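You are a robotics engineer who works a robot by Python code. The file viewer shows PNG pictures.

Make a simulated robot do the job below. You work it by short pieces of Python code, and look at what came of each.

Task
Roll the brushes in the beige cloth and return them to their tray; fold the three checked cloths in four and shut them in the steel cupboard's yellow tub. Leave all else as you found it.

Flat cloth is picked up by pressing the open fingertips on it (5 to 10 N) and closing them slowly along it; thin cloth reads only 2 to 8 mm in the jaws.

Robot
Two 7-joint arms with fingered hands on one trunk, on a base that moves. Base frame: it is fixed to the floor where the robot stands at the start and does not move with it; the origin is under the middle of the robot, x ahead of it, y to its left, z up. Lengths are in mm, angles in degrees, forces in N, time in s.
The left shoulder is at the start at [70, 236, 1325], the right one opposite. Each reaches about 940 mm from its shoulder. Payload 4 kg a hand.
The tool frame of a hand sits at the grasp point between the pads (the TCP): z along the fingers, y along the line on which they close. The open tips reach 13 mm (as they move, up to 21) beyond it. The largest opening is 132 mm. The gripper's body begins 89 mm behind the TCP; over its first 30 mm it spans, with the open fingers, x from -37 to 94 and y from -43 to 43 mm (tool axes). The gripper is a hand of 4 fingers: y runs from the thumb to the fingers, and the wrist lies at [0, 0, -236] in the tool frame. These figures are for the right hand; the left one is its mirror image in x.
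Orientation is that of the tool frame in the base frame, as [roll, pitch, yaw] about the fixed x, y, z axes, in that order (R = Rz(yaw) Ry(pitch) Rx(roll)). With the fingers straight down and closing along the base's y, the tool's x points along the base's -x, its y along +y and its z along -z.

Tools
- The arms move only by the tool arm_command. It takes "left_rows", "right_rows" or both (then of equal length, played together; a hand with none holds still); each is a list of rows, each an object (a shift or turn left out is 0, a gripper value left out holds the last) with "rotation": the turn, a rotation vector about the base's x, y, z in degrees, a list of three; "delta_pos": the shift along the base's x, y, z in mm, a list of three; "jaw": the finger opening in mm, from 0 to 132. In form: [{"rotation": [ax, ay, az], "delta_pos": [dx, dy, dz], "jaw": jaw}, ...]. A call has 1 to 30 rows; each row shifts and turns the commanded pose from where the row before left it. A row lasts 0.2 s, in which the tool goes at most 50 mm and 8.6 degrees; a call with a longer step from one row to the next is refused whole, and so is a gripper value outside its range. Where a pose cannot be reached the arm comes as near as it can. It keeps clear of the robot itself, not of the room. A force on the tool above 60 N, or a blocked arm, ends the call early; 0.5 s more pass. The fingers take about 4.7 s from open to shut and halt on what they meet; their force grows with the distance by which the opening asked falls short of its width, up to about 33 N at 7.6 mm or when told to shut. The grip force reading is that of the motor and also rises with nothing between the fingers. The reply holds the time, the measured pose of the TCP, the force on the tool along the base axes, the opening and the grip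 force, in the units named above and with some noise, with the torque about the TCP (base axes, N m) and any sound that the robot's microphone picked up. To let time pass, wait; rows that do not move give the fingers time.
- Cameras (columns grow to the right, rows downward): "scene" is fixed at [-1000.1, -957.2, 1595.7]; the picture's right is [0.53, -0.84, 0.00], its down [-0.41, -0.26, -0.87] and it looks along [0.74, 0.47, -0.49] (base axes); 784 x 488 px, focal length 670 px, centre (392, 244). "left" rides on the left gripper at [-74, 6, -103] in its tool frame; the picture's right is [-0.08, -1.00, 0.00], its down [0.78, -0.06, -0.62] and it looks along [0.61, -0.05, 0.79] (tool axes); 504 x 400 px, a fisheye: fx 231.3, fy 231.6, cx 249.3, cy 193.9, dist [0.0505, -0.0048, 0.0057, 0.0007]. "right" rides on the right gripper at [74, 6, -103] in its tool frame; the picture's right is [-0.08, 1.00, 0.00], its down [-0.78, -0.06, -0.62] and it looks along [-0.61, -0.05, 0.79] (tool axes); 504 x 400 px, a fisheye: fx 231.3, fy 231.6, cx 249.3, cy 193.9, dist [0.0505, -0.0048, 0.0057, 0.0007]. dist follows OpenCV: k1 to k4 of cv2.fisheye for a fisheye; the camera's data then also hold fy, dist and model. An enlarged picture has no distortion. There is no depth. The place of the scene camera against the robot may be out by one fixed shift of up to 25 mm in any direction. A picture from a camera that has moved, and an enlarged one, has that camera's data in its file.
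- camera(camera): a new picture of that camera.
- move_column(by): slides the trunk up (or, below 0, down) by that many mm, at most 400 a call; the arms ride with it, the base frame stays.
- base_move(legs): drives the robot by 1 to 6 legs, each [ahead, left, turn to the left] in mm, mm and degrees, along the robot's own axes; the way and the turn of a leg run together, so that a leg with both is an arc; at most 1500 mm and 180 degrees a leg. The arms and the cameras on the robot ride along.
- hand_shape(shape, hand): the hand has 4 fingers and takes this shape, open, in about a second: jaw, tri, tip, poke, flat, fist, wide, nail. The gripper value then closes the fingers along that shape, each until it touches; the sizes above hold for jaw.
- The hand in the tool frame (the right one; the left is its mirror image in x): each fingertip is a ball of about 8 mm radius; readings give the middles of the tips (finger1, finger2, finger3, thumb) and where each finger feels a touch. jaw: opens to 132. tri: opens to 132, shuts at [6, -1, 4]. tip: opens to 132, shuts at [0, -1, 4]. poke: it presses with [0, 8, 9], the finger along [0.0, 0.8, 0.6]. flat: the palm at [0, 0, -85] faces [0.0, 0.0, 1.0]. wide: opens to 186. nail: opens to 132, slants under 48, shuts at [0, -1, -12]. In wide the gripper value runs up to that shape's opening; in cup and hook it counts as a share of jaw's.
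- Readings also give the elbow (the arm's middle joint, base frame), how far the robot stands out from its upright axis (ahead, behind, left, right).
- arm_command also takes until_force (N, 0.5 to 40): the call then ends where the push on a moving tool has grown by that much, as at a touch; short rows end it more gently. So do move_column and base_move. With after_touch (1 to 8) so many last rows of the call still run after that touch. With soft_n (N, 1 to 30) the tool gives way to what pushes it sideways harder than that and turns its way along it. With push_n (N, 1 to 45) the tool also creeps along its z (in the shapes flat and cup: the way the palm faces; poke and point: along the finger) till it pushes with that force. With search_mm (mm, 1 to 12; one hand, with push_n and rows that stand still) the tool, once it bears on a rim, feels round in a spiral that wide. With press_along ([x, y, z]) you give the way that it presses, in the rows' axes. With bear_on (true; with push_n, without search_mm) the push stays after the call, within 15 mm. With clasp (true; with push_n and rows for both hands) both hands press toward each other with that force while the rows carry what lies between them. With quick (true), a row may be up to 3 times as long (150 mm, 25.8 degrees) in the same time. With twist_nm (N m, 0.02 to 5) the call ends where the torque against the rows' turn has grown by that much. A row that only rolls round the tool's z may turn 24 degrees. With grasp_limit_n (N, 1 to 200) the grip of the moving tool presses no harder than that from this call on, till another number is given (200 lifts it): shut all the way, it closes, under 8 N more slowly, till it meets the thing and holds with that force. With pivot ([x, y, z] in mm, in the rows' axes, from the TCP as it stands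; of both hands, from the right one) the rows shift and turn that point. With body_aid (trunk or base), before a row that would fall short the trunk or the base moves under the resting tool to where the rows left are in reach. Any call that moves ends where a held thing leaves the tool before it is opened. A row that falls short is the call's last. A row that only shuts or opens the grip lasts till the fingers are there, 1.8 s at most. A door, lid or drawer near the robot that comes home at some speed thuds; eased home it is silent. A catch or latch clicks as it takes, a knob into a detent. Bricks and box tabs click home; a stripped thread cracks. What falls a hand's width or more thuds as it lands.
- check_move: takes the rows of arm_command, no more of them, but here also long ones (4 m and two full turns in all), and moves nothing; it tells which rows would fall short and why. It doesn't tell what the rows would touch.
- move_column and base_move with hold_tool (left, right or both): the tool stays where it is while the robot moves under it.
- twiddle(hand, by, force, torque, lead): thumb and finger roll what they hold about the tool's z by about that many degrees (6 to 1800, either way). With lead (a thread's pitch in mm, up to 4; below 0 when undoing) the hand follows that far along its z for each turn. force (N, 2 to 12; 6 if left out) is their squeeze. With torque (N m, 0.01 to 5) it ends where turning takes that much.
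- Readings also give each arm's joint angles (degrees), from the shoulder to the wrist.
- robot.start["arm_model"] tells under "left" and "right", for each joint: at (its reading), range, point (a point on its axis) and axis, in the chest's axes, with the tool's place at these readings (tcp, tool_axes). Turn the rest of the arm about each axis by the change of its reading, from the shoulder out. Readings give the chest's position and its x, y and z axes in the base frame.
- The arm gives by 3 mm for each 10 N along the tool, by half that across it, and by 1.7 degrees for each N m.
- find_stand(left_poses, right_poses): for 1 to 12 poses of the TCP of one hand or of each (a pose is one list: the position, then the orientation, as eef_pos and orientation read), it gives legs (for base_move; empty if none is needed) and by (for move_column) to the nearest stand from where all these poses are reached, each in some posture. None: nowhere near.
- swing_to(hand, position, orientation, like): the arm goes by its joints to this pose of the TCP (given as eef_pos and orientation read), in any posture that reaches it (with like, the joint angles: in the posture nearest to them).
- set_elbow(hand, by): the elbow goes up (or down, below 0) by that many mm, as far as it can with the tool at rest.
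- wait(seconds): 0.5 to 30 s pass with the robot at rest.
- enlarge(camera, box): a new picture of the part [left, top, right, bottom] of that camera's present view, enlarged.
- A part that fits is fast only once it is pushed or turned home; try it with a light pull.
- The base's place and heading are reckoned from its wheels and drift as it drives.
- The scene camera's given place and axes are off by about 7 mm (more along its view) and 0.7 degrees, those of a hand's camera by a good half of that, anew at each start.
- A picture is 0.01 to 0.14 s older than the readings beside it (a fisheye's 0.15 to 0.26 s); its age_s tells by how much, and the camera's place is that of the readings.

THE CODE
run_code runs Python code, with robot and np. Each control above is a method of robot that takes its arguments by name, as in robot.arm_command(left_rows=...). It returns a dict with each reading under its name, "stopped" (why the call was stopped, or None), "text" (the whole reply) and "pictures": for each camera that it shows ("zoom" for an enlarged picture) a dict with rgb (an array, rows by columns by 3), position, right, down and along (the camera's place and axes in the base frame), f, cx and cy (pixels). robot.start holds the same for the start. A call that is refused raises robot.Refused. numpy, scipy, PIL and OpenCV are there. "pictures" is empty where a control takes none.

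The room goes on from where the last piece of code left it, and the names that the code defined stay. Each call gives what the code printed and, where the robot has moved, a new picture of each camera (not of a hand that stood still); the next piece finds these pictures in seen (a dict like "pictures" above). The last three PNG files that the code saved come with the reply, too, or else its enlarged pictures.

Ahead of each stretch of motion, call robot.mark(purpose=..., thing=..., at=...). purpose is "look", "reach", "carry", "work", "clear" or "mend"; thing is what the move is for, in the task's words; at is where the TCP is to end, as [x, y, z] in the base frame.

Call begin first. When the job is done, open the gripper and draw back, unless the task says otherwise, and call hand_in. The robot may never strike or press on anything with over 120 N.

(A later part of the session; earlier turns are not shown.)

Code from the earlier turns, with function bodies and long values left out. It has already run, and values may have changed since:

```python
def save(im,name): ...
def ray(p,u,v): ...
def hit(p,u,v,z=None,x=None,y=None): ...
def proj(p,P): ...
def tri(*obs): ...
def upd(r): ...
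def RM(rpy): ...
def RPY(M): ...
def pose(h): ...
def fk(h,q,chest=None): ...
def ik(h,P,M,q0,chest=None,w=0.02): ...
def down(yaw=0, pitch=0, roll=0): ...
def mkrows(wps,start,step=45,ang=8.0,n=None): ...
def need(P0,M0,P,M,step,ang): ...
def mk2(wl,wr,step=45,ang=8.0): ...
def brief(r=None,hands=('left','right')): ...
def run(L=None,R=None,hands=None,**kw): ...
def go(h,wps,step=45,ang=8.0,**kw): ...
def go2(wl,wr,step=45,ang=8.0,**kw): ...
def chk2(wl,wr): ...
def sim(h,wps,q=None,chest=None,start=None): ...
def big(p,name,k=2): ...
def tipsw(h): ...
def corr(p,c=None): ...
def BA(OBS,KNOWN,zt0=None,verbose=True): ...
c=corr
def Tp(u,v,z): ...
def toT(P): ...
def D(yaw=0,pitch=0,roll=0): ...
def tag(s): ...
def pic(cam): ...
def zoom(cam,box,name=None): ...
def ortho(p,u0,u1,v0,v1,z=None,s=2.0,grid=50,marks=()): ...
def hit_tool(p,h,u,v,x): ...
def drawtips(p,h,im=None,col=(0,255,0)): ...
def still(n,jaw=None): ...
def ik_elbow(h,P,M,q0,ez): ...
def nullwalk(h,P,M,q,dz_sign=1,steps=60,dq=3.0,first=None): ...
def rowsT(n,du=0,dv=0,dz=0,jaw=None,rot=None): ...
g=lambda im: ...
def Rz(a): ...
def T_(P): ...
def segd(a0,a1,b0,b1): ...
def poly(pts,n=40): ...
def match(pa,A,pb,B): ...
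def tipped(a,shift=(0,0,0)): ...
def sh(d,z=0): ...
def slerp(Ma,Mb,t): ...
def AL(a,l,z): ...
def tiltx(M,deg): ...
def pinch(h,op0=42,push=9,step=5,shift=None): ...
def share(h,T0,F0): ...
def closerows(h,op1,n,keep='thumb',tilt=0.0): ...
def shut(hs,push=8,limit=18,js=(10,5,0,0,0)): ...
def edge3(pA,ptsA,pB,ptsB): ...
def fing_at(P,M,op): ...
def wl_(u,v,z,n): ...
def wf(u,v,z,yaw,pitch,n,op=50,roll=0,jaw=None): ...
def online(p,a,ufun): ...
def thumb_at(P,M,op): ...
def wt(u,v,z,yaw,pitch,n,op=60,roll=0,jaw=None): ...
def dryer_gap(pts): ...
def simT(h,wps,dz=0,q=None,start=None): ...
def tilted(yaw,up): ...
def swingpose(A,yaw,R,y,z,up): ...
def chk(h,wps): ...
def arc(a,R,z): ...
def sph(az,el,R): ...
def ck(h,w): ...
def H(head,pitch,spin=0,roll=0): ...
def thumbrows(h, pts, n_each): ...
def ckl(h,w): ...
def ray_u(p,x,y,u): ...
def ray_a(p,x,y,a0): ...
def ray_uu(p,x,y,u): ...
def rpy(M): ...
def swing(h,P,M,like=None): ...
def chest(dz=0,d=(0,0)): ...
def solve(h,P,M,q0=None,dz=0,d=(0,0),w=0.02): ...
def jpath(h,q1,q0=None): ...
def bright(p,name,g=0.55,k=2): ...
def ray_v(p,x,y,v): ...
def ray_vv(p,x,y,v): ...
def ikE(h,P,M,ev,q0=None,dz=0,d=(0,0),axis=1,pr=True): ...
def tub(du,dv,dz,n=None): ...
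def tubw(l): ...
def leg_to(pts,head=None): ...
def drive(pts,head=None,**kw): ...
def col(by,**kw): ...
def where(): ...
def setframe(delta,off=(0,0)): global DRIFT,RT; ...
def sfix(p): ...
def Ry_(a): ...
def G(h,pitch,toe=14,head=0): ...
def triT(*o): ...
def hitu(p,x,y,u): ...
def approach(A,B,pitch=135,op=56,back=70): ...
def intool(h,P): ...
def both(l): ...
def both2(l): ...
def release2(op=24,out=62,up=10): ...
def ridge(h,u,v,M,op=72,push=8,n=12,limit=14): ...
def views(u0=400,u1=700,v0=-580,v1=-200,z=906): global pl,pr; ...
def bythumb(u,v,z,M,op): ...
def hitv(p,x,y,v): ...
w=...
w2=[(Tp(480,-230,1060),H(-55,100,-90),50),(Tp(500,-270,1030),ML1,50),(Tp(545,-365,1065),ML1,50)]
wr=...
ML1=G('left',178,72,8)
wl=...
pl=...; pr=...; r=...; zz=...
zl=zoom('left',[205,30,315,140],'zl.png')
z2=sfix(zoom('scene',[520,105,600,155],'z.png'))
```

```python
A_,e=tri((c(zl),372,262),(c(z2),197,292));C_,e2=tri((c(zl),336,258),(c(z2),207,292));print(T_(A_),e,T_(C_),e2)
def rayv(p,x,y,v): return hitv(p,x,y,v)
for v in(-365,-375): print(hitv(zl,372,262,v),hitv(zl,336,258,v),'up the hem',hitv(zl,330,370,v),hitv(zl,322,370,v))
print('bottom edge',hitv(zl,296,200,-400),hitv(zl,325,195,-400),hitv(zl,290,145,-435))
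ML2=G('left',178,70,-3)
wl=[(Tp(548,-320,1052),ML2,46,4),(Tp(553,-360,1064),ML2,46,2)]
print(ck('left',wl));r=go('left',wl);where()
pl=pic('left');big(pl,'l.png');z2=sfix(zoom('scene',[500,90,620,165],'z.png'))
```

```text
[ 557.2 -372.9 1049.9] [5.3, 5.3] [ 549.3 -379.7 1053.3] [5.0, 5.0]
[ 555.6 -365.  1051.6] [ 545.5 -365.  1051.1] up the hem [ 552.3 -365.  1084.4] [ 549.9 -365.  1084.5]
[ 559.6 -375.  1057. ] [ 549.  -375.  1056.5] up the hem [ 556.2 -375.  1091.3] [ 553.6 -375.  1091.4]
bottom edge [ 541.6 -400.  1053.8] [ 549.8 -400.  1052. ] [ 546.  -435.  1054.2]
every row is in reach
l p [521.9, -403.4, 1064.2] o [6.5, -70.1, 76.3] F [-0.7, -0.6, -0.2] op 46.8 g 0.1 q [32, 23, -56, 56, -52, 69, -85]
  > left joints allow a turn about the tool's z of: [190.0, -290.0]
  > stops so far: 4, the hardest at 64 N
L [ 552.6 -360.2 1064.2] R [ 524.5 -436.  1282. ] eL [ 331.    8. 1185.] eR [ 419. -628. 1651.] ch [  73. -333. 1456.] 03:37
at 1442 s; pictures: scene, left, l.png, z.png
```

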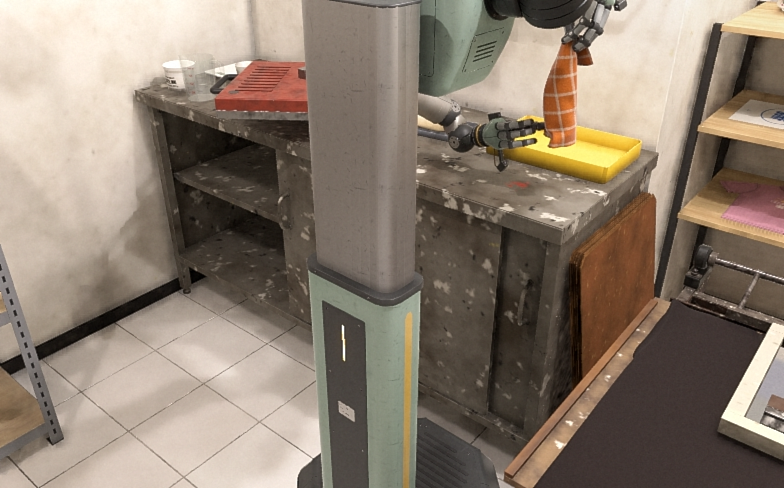

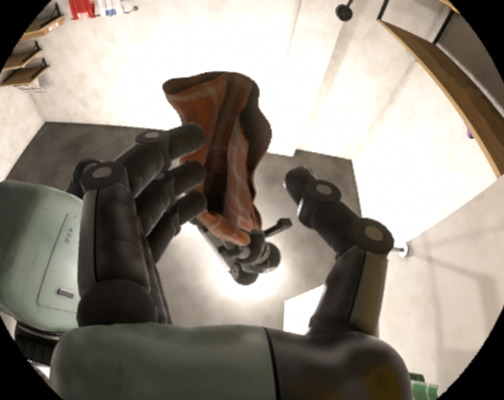

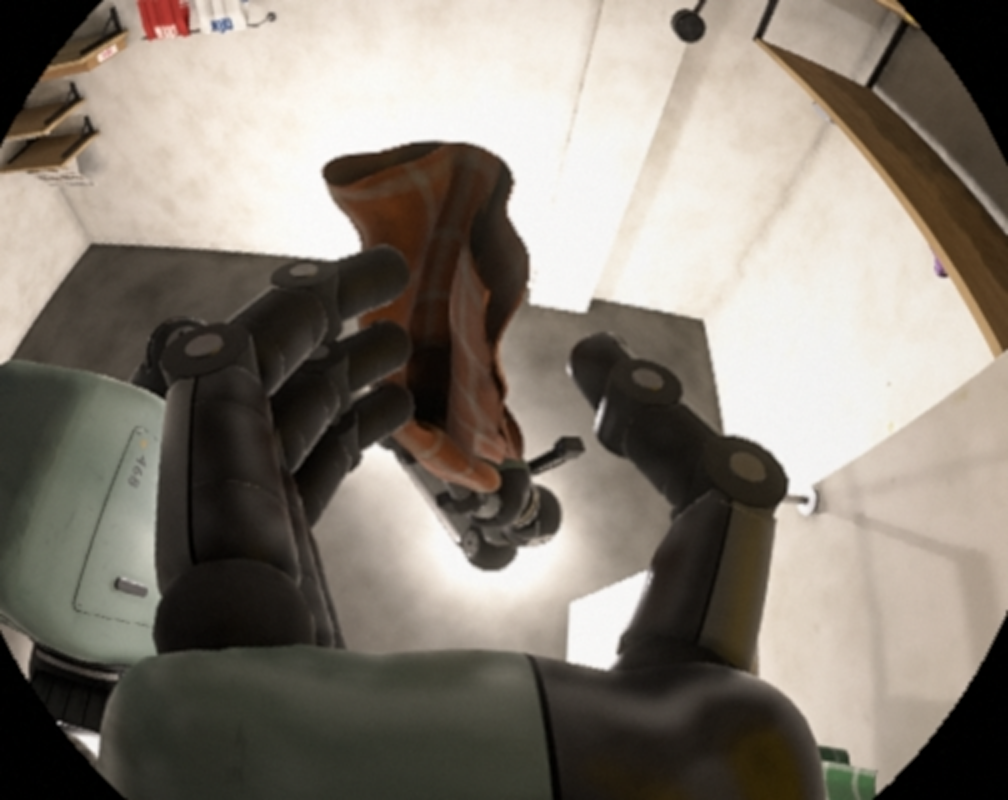

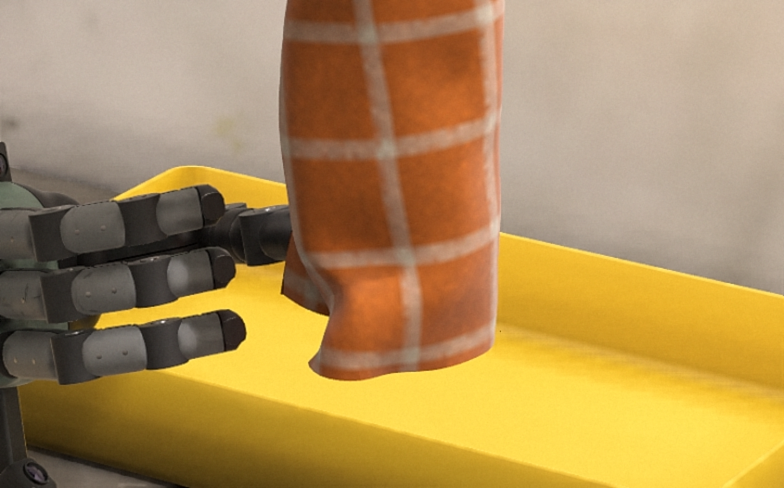

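```python
C_,e2=tri((c(zl),336,258),(c(pl),244.5,146));A_,e=tri((c(zl),372,262),(c(pl),263.5,140));print(T_(A_),e,T_(C_),e2,intool('left',A_),intool('left',C_))
tc=(T_(A_)+T_(C_))/2
tgt=np.array([tc[0]-3,min(T_(A_)[1],T_(C_)[1])-21,max(T_(A_)[2],T_(C_)[2])+23]);print(tgt)
if abs(tgt[0]-550)<15 and abs(tgt[1]+395)<18 and abs(tgt[2]-1076)<15:
    r=go('left',[(Tp(*tgt),ML2,46,4)])
    pl=pic('left');big(pl,'l0.png')
    r=run(L=still(1,20)+still(1,6)+still(2,0),grasp_limit_n=13);where()
    pl=pic('left');big(pl,'l.png');z2=sfix(zoom('scene',[500,90,620,165],'z.png'))
```

```text
[ 562.6 -389.  1062.5] [2.8, 2.8] [ 550.  -379.8 1058.4] [0.8, 0.8] [-10.7 -11.6  26.1] [-12.2   1.3  16.5]
[ 553.3 -410.  1085.5]
l p [518.7, -453.7, 1085.4] o [5.6, -69.7, 77.1] F [-0.8, -0.4, -0.1] op 46.8 g 0.1 q [30, 19, -52, 60, -50, 61, -82]
  > left joints allow a turn about the tool's z of: [190.0, -280.0]
  > stops so far: 4, the hardest at 64 N
l p [518.8, -453.2, 1085.8] o [5.4, -69.7, 77.3] F [-0.9, -0.4, 0.7] op 0.0 g 13.0 q [30, 19, -52, 60, -50, 61, -82]
  > left joints allow a turn about the tool's z of: [190.0, -280.0]
  > stops so far: 4, the hardest at 64 N
L [ 553.5 -410.1 1085.8] R [ 525.  -436.1 1281.9] eL [ 326.  -13. 1174.] eR [ 419. -627. 1651.] ch [  73. -333. 1457.] 03:38
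at 1448 s; pictures: scene, left, l0.png, l.png, z.png
```

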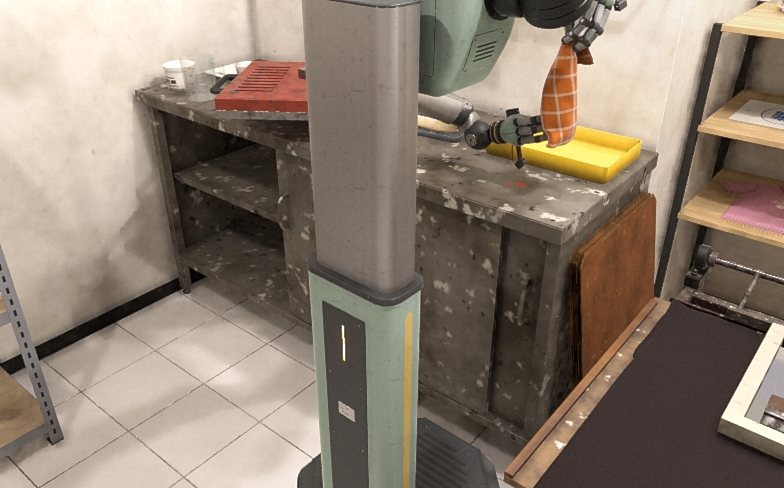

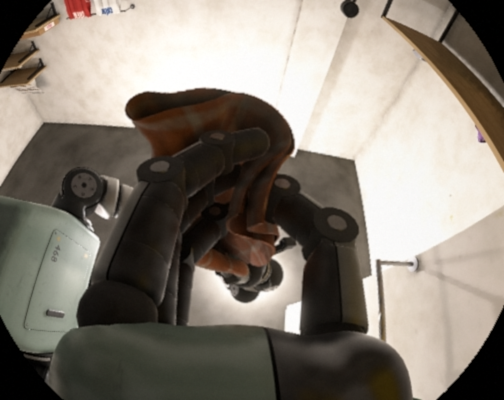

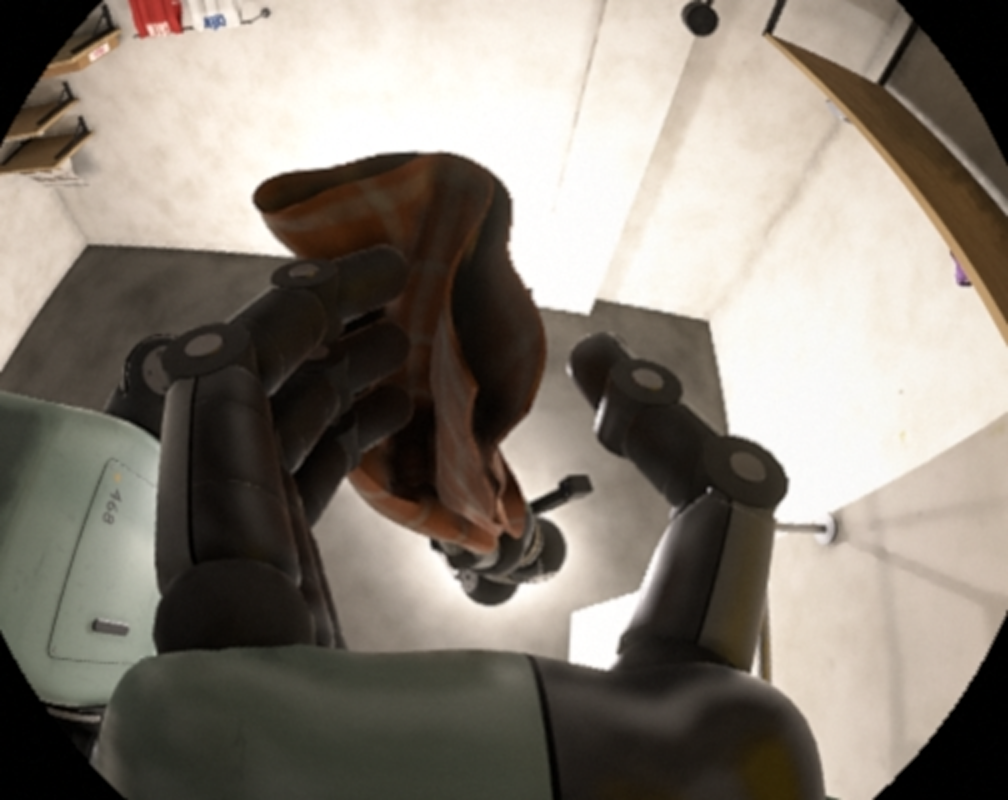

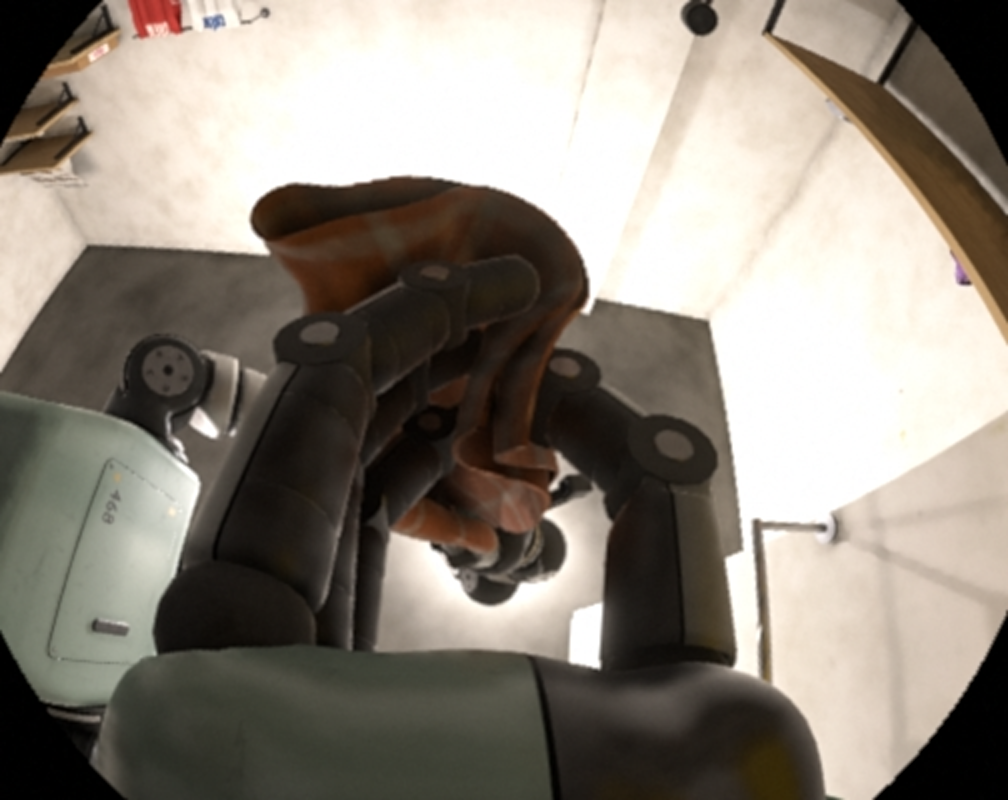

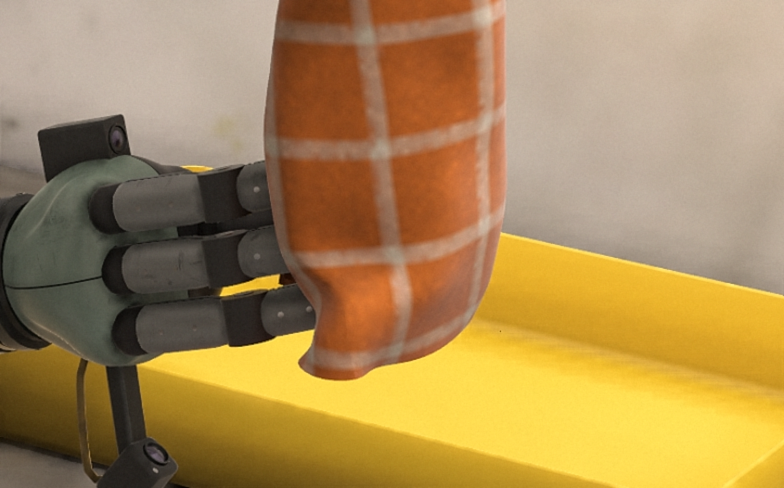

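```python
MRn=pose('right')[1]
wl=[(Tp(545,-398,1140),G('left',140,68,-3),None),(Tp(530,-375,1215),G('left',88,64,-3),None)]
wr=[(Tp(615,-455,1268),G('left',6,24,245),None),(Tp(675,-475,1190),G('left',6,20,235),None)]
r=chk2(wl,wr);simT('left',wl+[(Tp(540,-330,1230),G('left',35,55,0))]);simT('right',wr)
if 'short' not in r['text']:
    r=go2(wl,wr);where()
    pl=pic('left');big(pl,'l.png');pr=pic('right');big(pr,'r.png');zz=sfix(zoom('scene',[450,10,690,160],'z.png'))
```

```text
every row is in reach
left fingertips at the last pose, as now bent (base frame): [[477.0, -426.0, 1212.0], [501.0, -423.0, 1222.0], [521.0, -413.0, 1213.0], [499.0, -420.0, 1206.0]]
right fingertips at the last pose, as now bent (base frame): [[655.0, -536.0, 1180.0], [626.0, -533.0, 1184.0], [622.0, -507.0, 1195.0], [637.0, -522.0, 1187.0]]
[ 545. -398. 1140.] [  7.  17. -23.  89. -51.  32. -37.] 0.0 0.0 elbow [ 214.   -8. 1127.] [318, 270]
[ 530. -375. 1215.] [ -3.  15.  -9. 123. -55.  -5.  32.] 0.0 0.0 elbow [ 155.  -13. 1118.] [367, 318]
[ 540. -330. 1230.] [ 21.  25. -11. 130. -81. -19. 117.] 0.0 0.0 elbow [ 286.   44. 1171.] [254, 254]
[ 615. -455. 1268.] [ 124.    3. -143.   70.  -67.   71. -101.] 0.1 0.0 elbow [ 443. -573. 1628.] [885, 788]
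[ 675. -475. 1190.] [ 111.    2. -145.   54.  -66.   67.  -98.] 0.1 0.0 elbow [ 474. -566. 1554.] [862, 787]
l p [498.3, -416.3, 1214.0] o [90.5, 1.6, 18.5] F [1.4, -1.8, -0.9] op 0.0 g 13.3 q [-4, 12, -6, 123, -58, -5, 30]
r p [634.9, -526.8, 1189.5] o [173.8, 19.7, -41.2] F [-0.9, 0.9, 0.0] op 0.0 g 13.1 q [112, 2, -145, 56, -64, 66, -96]
  > left joints allow a turn about the tool's z of: [210.0, -140.0]
  > right joints allow a turn about the tool's z of: [280.0, -70.0]
  > stops so far: 4, the hardest at 64 N
L [ 530.1 -375.  1214. ] R [ 675.1 -474.2 1189.5] eL [ 147.  -28. 1115.] eR [ 468. -569. 1560.] ch [  73. -332. 1456.] 03:39
at 1452 s; pictures: scene, right, left, l.png, r.png, z.png
```

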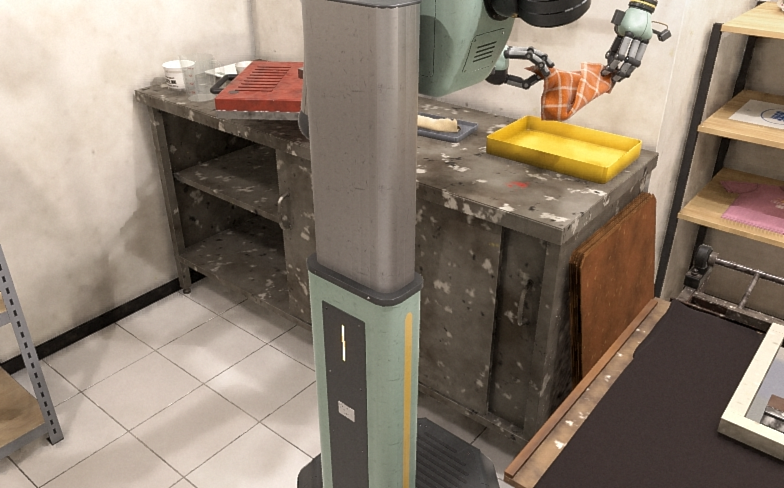

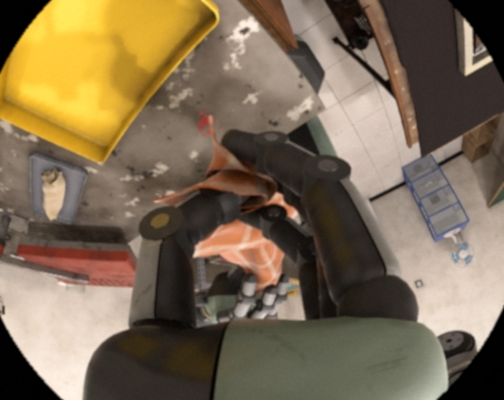

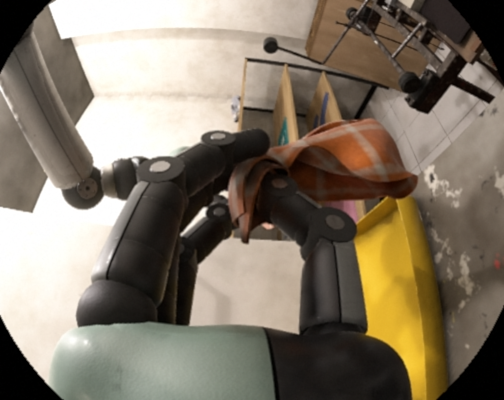

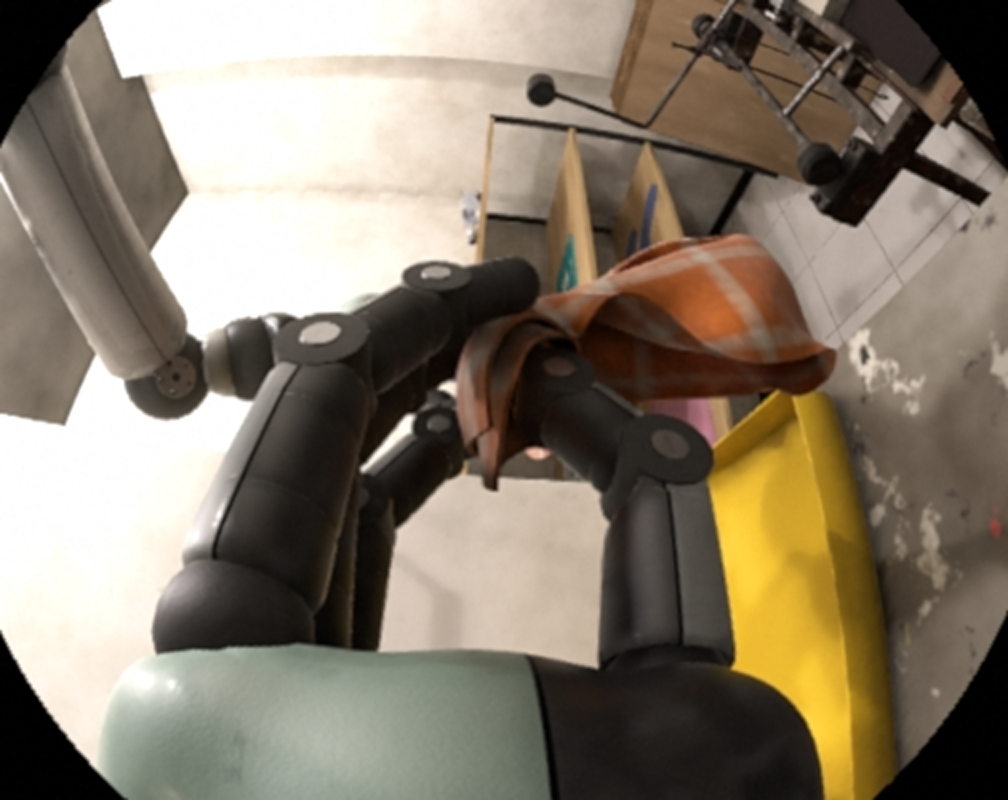

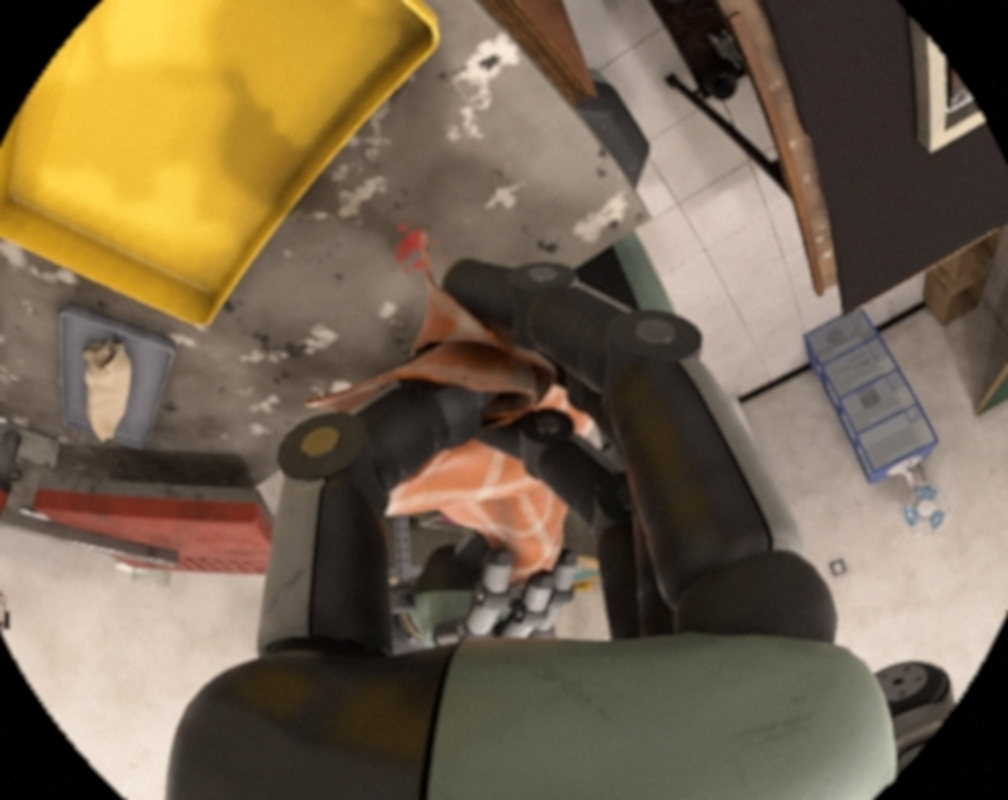

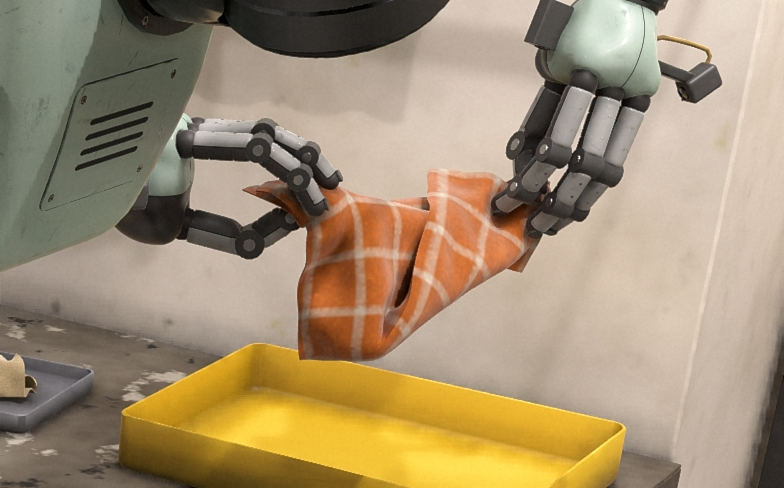

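```python
P,M=pose('right')
r=run(R=still(1,30)+still(1,45))
wl=[(Tp(535,-340,1230),G('left',62,58,0),None,4),(Tp(540,-290,1235),G('left',42,50,0),None,4)]
wr=[(P+Tp(20,-20,35),M,55,4),(Tp(680,-580,1210),G('left',8,12,195),55,4)]
r=chk2(wl,wr)
r=go2(wl,wr);where()
Pt,Mt=Tp(560,-570,1170),G('right',45,50,0)
q=ikE('right',Pt,Mt,-800,q0=[30,45,-50,115,-10,-40,40]);jpath('right',q)
pl=pic('left');big(pl,'l.png');zz=sfix(zoom('scene',[450,10,690,200],'z.png'))
```

```text
r p [634.6, -527.3, 1190.2] o [173.8, 19.6, -41.3] F [0.8, -0.3, -0.2] op 44.5 g 0.0 q [112, 3, -145, 56, -64, 66, -96]
  > right joints allow a turn about the tool's z of: [280.0, -70.0]
  > stops so far: 4, the hardest at 64 N
right hand would fall short: row 2, 3, 4, 5 (row 2: joint 3 at its end (1 is at the shoulder); short by 11.0 mm and 0.0 degrees; another posture of the arm reaches the last pose; with body_aid the robot looks for a place from which the rows are in reach)
left fingertips at the last pose, as now bent (base frame): [[501.0, -348.0, 1244.0], [526.0, -339.0, 1237.0], [526.0, -320.0, 1217.0], [513.0, -335.0, 1229.0]]
right fingertips at the last pose, as now bent (base frame): [[603.0, -659.0, 1205.0], [601.0, -637.0, 1210.0], [598.0, -615.0, 1215.0], [662.0, -626.0, 1202.0]]
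l p [502.3, -398.8, 1222.5] o [97.4, 13.1, 23.7] F [0.3, -0.6, -0.6] op 0.0 g 12.3 q [-3, 14, -4, 129, -60, -14, 50]
r p [638.4, -532.0, 1200.0] o [173.4, 19.8, -41.5] F [0.9, -0.4, -0.1] op 54.2 g 0.1 q [109, 0, -146, 47, -76, 69, -108]
  > right hand out of reach, approached as far as the arm can: row 2 (row 2: joint 3 at its end (1 is at the shoulder); short by 11.0 mm and 0.0 degrees)
  > left joints allow a turn about the tool's z of: [230.0, -120.0]
  > right joints allow a turn about the tool's z of: [280.0, -70.0]
  > stops so far: 4, the hardest at 64 N
L [ 532.7 -357.2 1222.5] R [ 679.  -479.1 1200. ] eL [ 156.  -18. 1117.] eR [ 472. -553. 1544.] ch [  73. -333. 1456.] 03:39
[ -1.  40.  19. 116. -78.   4.  81.] 0.0 elbow [ 160. -800. 1197.] wrist [ 452. -751. 1278.]
[ 677. -478. 1201.] wrist [ 757. -503. 1422.] elbow [ 476. -551. 1543.]
[ 545. -356. 1096.] wrist [ 691. -432. 1266.] elbow [ 486. -582. 1444.]
[ 458. -264. 1104.] wrist [ 624. -390. 1215.] elbow [ 466. -619. 1349.]
[ 452. -236. 1152.] wrist [ 593. -414. 1216.] elbow [ 417. -662. 1268.]
[ 500. -287. 1180.] wrist [ 574. -507. 1225.] elbow [ 342. -709. 1211.]
[ 549. -408. 1176.] wrist [ 530. -635. 1238.] elbow [ 252. -756. 1186.]
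[ 560. -570. 1170.] wrist [ 452. -751. 1278.] elbow [ 160. -800. 1197.]
at 1456 s; pictures: scene, right, left, l.png, z.png
```

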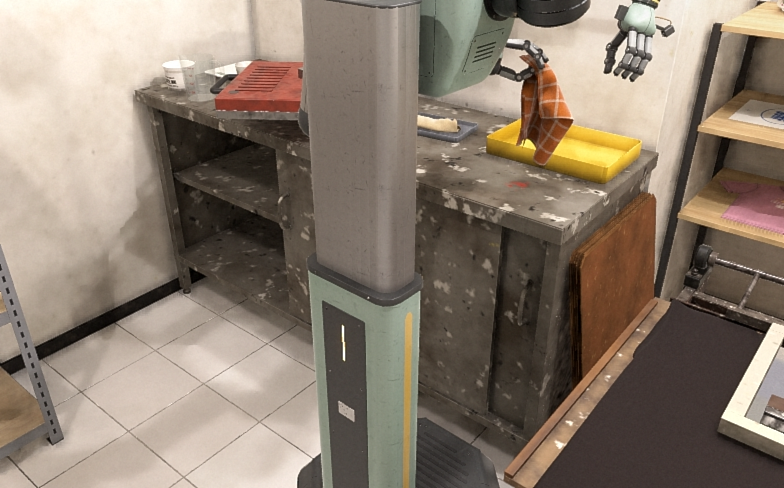

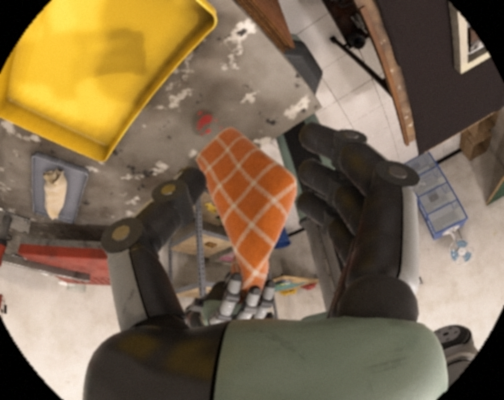

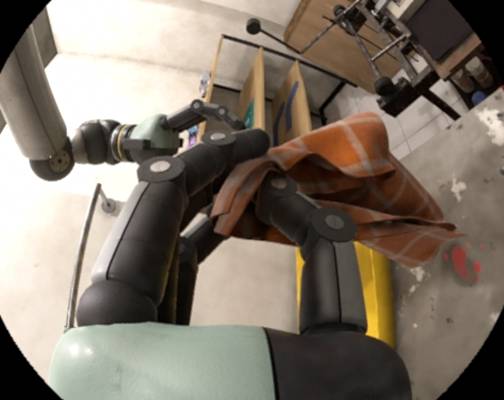

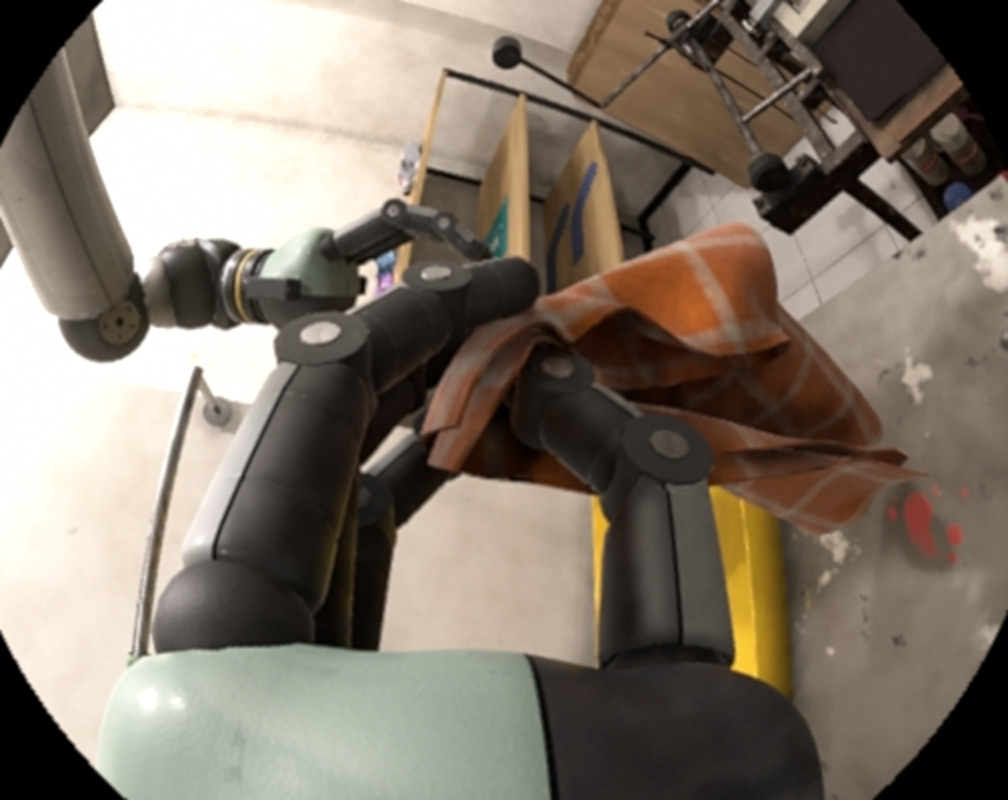

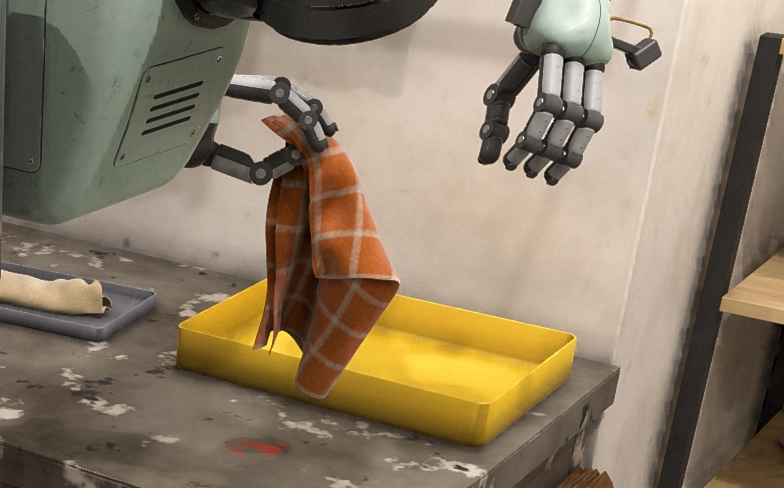

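```python
wr=[(Tp(620,-520,1205),G('left',8,16,195),55),(Tp(570,-570,1190),G('left',14,12,130),55),(Tp(540,-590,1160),G('left',35,0,70),55)]
wl=[(Tp(540,-320,1232),G('left',55,56,0),None),(Tp(550,-290,1235),G('left',38,52,5),None),(Tp(560,-270,1235),G('left',25,50,15),None)]
r=chk2(wl,wr);simT('left',wl);simT('right',wr)
if 'short' not in r['text']:
    r=go2(wl,wr);where();upd(robot.wait(seconds=1))
    pl=pic('left');big(pl,'l.png');pr=pic('right');big(pr,'r.png');zz=sfix(zoom('scene',[450,10,690,200],'z.png'))
```

```text
every row is in reach
left fingertips at the last pose, as now bent (base frame): [[530.0, -333.0, 1247.0], [549.0, -318.0, 1234.0], [538.0, -301.0, 1215.0], [533.0, -318.0, 1230.0]]
right fingertips at the last pose, as now bent (base frame): [[484.0, -593.0, 1176.0], [505.0, -603.0, 1176.0], [525.0, -612.0, 1176.0], [479.0, -657.0, 1137.0]]
[ 540. -320. 1232.] [  7.  21.  -3. 134. -71. -21.  87.] 0.0 0.0 elbow [ 212.   26. 1136.] [305, 299]
[ 550. -290. 1235.] [ 18.  28.  -5. 134. -82. -23. 119.] 0.0 0.0 elbow [ 271.   60. 1171.] [257, 257]
[ 560. -270. 1235.] [ 27.  36. -14. 134. -82. -24. 145.] 0.0 0.0 elbow [ 303.  101. 1217.] [245, 245]
[ 620. -520. 1205.] [ 109.   33. -113.   83.  -77.   35.  -55.] 0.0 0.0 elbow [ 430. -737. 1544.] [889, 832]
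[ 570. -570. 1190.] [ 104.   58. -102.  109.  -72.   18.   15.] 0.0 0.0 elbow [ 343. -847. 1500.] [889, 871]
[ 540. -590. 1160.] [  93.   79. -100.  120.  -52.   14.   63.] 0.0 0.0 elbow [ 234. -903. 1456.] [889, 911]
l p [536.1, -314.6, 1234.0] o [143.8, 44.0, 73.2] F [0.4, -0.6, -0.5] op 0.0 g 13.3 q [31, 46, -22, 135, -70, -21, 145]
r p [490.0, -632.7, 1159.0] o [145.2, 0.0, 155.4] F [0.1, 0.8, -0.5] op 54.2 g 0.0 q [94, 79, -102, 120, -52, 14, 64]
  > left joints allow a turn about the tool's z of: [320.0, -20.0]
  > right joints allow a turn about the tool's z of: [110.0, -230.0]
  > stops so far: 4, the hardest at 64 N
L [ 559.6 -270.6 1234. ] R [ 539.2 -591.4 1159. ] eL [ 296.  142. 1257.] eR [ 230. -904. 1457.] ch [  72. -334. 1455.] 03:40
at 1466 s; pictures: scene, right, left, l.png, r.png, z.png
```

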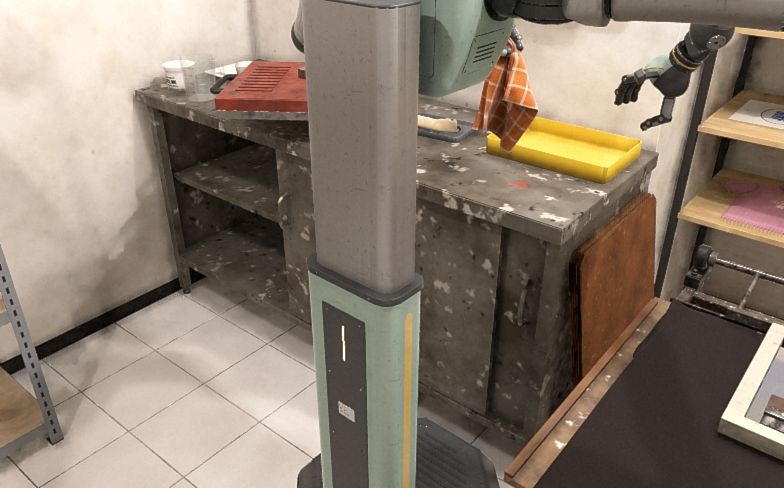

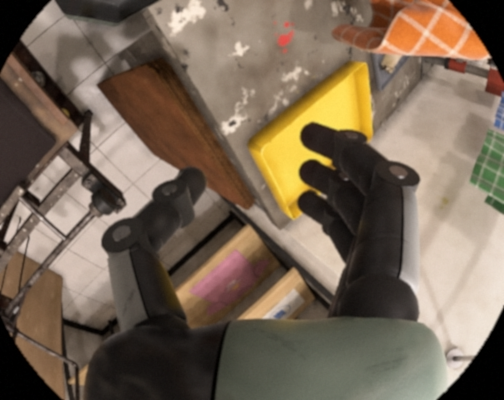

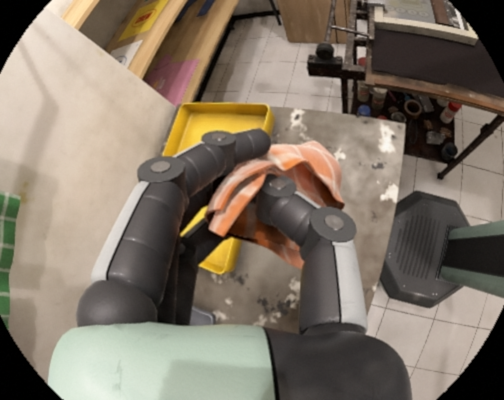

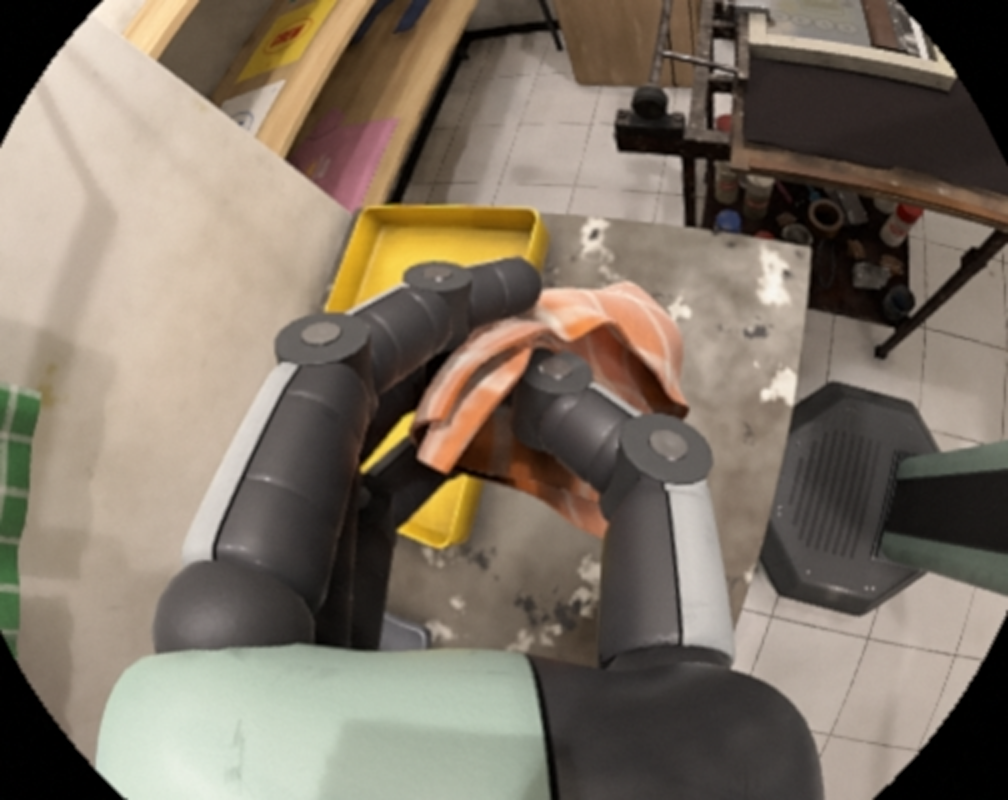

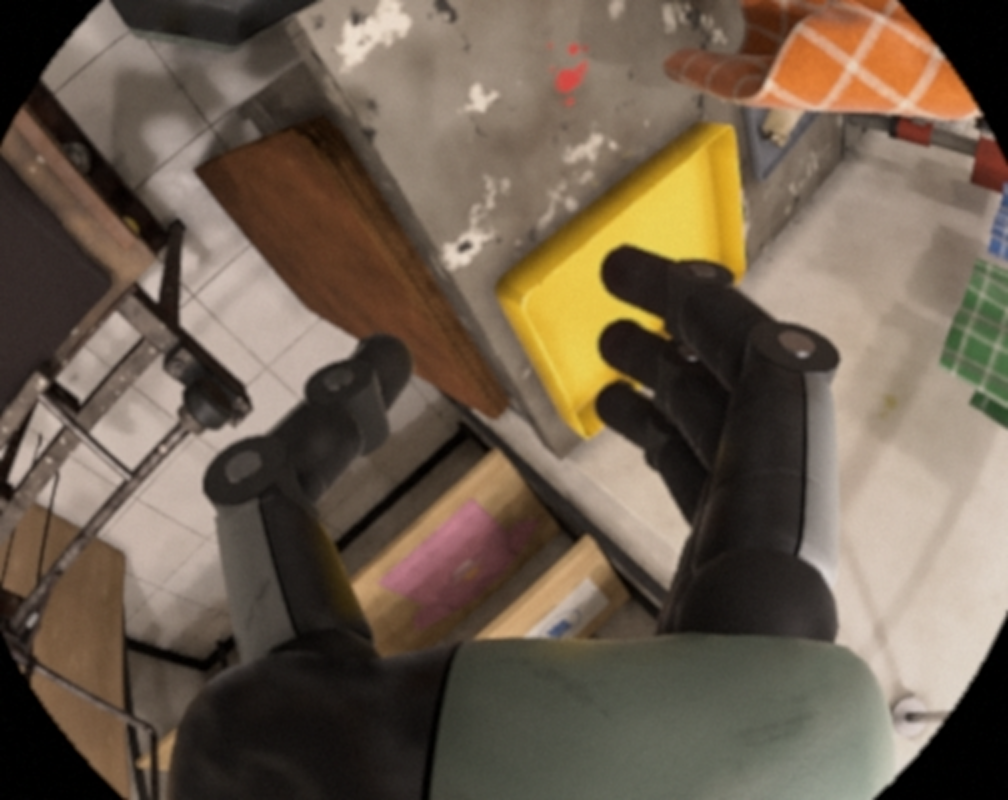

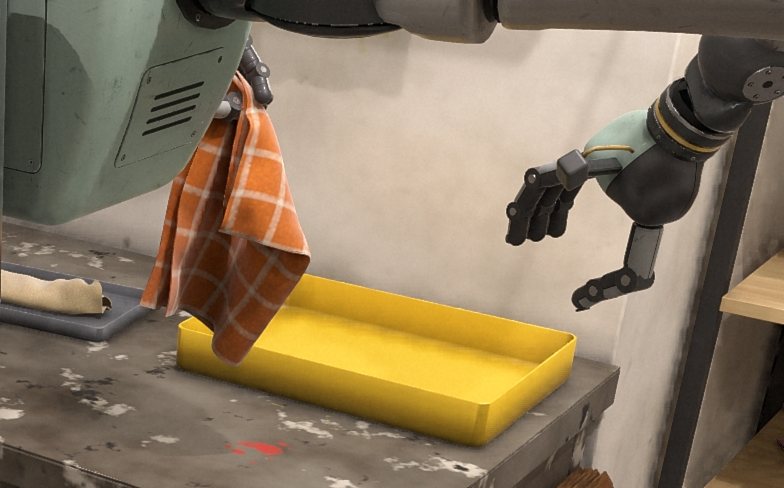

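```python
F_,e=tri((c(pl),343.5,206),(c(zz),218,230));print('F',T_(F_),e)
K_,e=tri((c(pr),378,52),(c(zz),309,258));print('K',T_(K_),e)
print('mid',triT((c(pr),398,13),(c(zz),252,240)),triT((c(pl),340,170),(c(zz),252,240)))
for hd in (50,70):
    wl=[(Tp(600,-350,1265),G('left',28,50,hd),None)];print(ck('left',wl));simT('left',wl)
    wr=[(Tp(500,-560,1110),G('left',85,10,hd),50),(Tp(510,-470,1090),G('left',135,30,hd),50),(Tp(560,-400,1150),G('left',135,30,hd),50)];print(ckl('right',wr));simT('right',wr+[(Tp(560,-440,1220),G('right',85,15,hd/2),50),(Tp(600,-470,1250),G('right',40,55,0),50)])
```

```text
F [ 509.5 -288.4 1126.9] [1.7, 1.7]
K [ 561.9 -358.3 1104.9] [3.3, 3.3]
mid (array([ 521.7, -319.9, 1120.9]), [0.0, 0.0]) (array([ 519.7, -321.6, 1121.8]), [0.5, 0.5])
left hand would fall short: row 3, 4, 5 (row 3: joint 5, 7 at its end (1 is at the shoulder); short by 12.0 mm and 5.0 degrees; another posture of the arm reaches the last pose; with body_aid the robot looks for a place from which the rows are in reach)
[ 600. -350. 1265.] [ 14. -13. -18. 131. -64. -97. 115.] 0.5 0.1 elbow [ 253. -187. 1137.] [411, 411]
every row is in reach
[ 500. -560. 1110.] [  55.   77. -129.  119.   54.   13.   51.] 0.1 0.0 elbow [ 206. -902. 1380.] [890, 871]
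[ 510. -470. 1090.] [ -2.  21. -64.  76.  82.  44.  72.] 0.1 0.0 elbow [ 138. -666. 1121.] [867, 671]
[ 560. -400. 1150.] [  7.  19. -70.  85.  74.  34.  56.] 0.0 0.0 elbow [ 185. -653. 1121.] [848, 586]
[ 560. -440. 1220.] [ 28.  70. -74. 135.  27. -12.  48.] 0.0 0.0 elbow [ 208. -887. 1331.] [890, 764]
[ 600. -470. 1250.] [ 56.  72. -61. 121. -31.  13. 115.] 0.0 0.0 elbow [ 250. -893. 1394.] [890, 861]
left hand would fall short: row 3, 4, 5, 6, 7 (row 3: joint 5, 7 at its end (1 is at the shoulder); short by 11.0 mm and 7.0 degrees; another posture of the arm reaches the last pose; with body_aid the robot looks for a place from which the rows are in reach)
[ 600. -350. 1265.] [  32.    3.  -44.  126.  -42. -113.  139.] 0.6 0.1 elbow [ 346. -102. 1172.] [307, 307]
every row is in reach
[ 500. -560. 1110.] [  59.   79. -122.  110.   35.   35.   57.] 0.1 0.0 elbow [ 204. -906. 1394.] [890, 913]
[ 510. -470. 1090.] [  6.  30. -74.  75.  82.  47.  87.] 0.1 0.0 elbow [ 176. -717. 1143.] [884, 724]
[ 560. -400. 1150.] [ 16.  30. -80.  86.  72.  35.  72.] 0.0 0.0 elbow [ 226. -714. 1151.] [877, 642]
[ 560. -440. 1220.] [ 44.  74. -86. 131.  21.  -0.  56.] 0.0 0.0 elbow [ 221. -895. 1367.] [890, 788]
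[ 600. -470. 1250.] [ 66.  74. -74. 121. -27.  14. 116.] 0.0 0.0 elbow [ 252. -895. 1413.] [890, 861]
at 1466 s; pictures: scene
```

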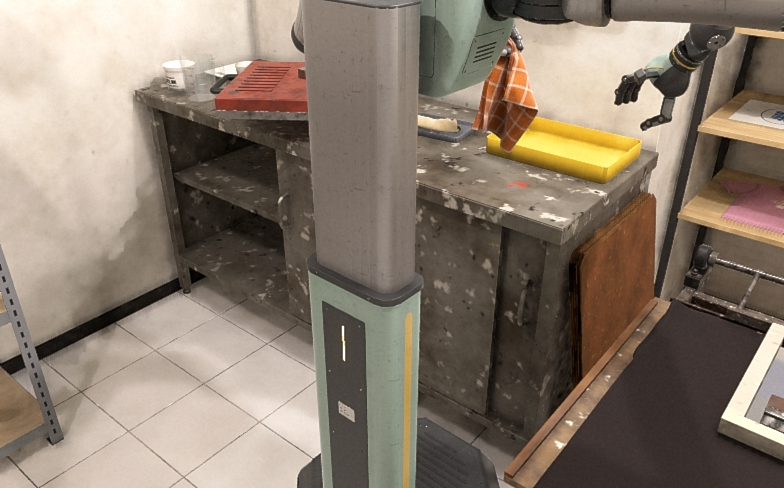

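```python
MF=G('left',138,22,19)
wl=[(Tp(580,-315,1232),G('left',28,51,13),None),(Tp(600,-360,1230),G('left',30,52,12),None)]
wr=[(Tp(480,-570,1110),G('left',85,8,45),50),(Tp(490,-450,1075),MF,48)]
r=chk2(wl,wr);simT('left',wl);simT('right',wr+[(Tp(565,-396,1141),MF)])
if 'short' not in r['text']:
    r=go2(wl,wr);where();upd(robot.wait(seconds=1))
    pl=pic('left');big(pl,'l.png');pr=pic('right');big(pr,'r.png');zz=sfix(zoom('scene',[450,10,690,200],'z.png'))
```

```text
right hand would fall short: row 2 (row 2: the arm would meet the robot's body; short by 3.0 mm and 2.0 degrees; the last pose is in reach with the trunk moved by -50.0 mm; with body_aid the robot looks for a place from which the rows are in reach)
left fingertips at the last pose, as now bent (base frame): [[560.0, -425.0, 1242.0], [581.0, -412.0, 1231.0], [573.0, -394.0, 1211.0], [566.0, -410.0, 1226.0]]
right fingertips at the last pose, as now bent (base frame): [[432.0, -472.0, 1108.0], [432.0, -494.0, 1102.0], [432.0, -516.0, 1096.0], [482.0, -481.0, 1052.0]]
[ 580. -315. 1232.] [ 35.  38. -28. 130. -69. -27. 139.] 0.0 0.0 elbow [ 327.  104. 1239.] [248, 248]
[ 600. -360. 1230.] [ 37.  31. -33. 124. -66. -32. 133.] 0.0 0.0 elbow [ 349.   65. 1227.] [240, 240]
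[ 480. -570. 1110.] [  54.   77. -133.  122.   59.   12.   49.] 0.1 0.0 elbow [ 200. -904. 1381.] [890, 877]
[ 490. -450. 1075.] [-11. -12. -26.  61.  76.  77.  62.] 0.3 0.1 elbow [ 101. -485. 1119.] [737, 591]
[ 565. -396. 1141.] [ -1.  -8. -43.  67.  73.  58.  45.] 0.0 0.0 elbow [ 153. -502. 1114.] [726, 511]
at 1466 s; pictures: scene
```

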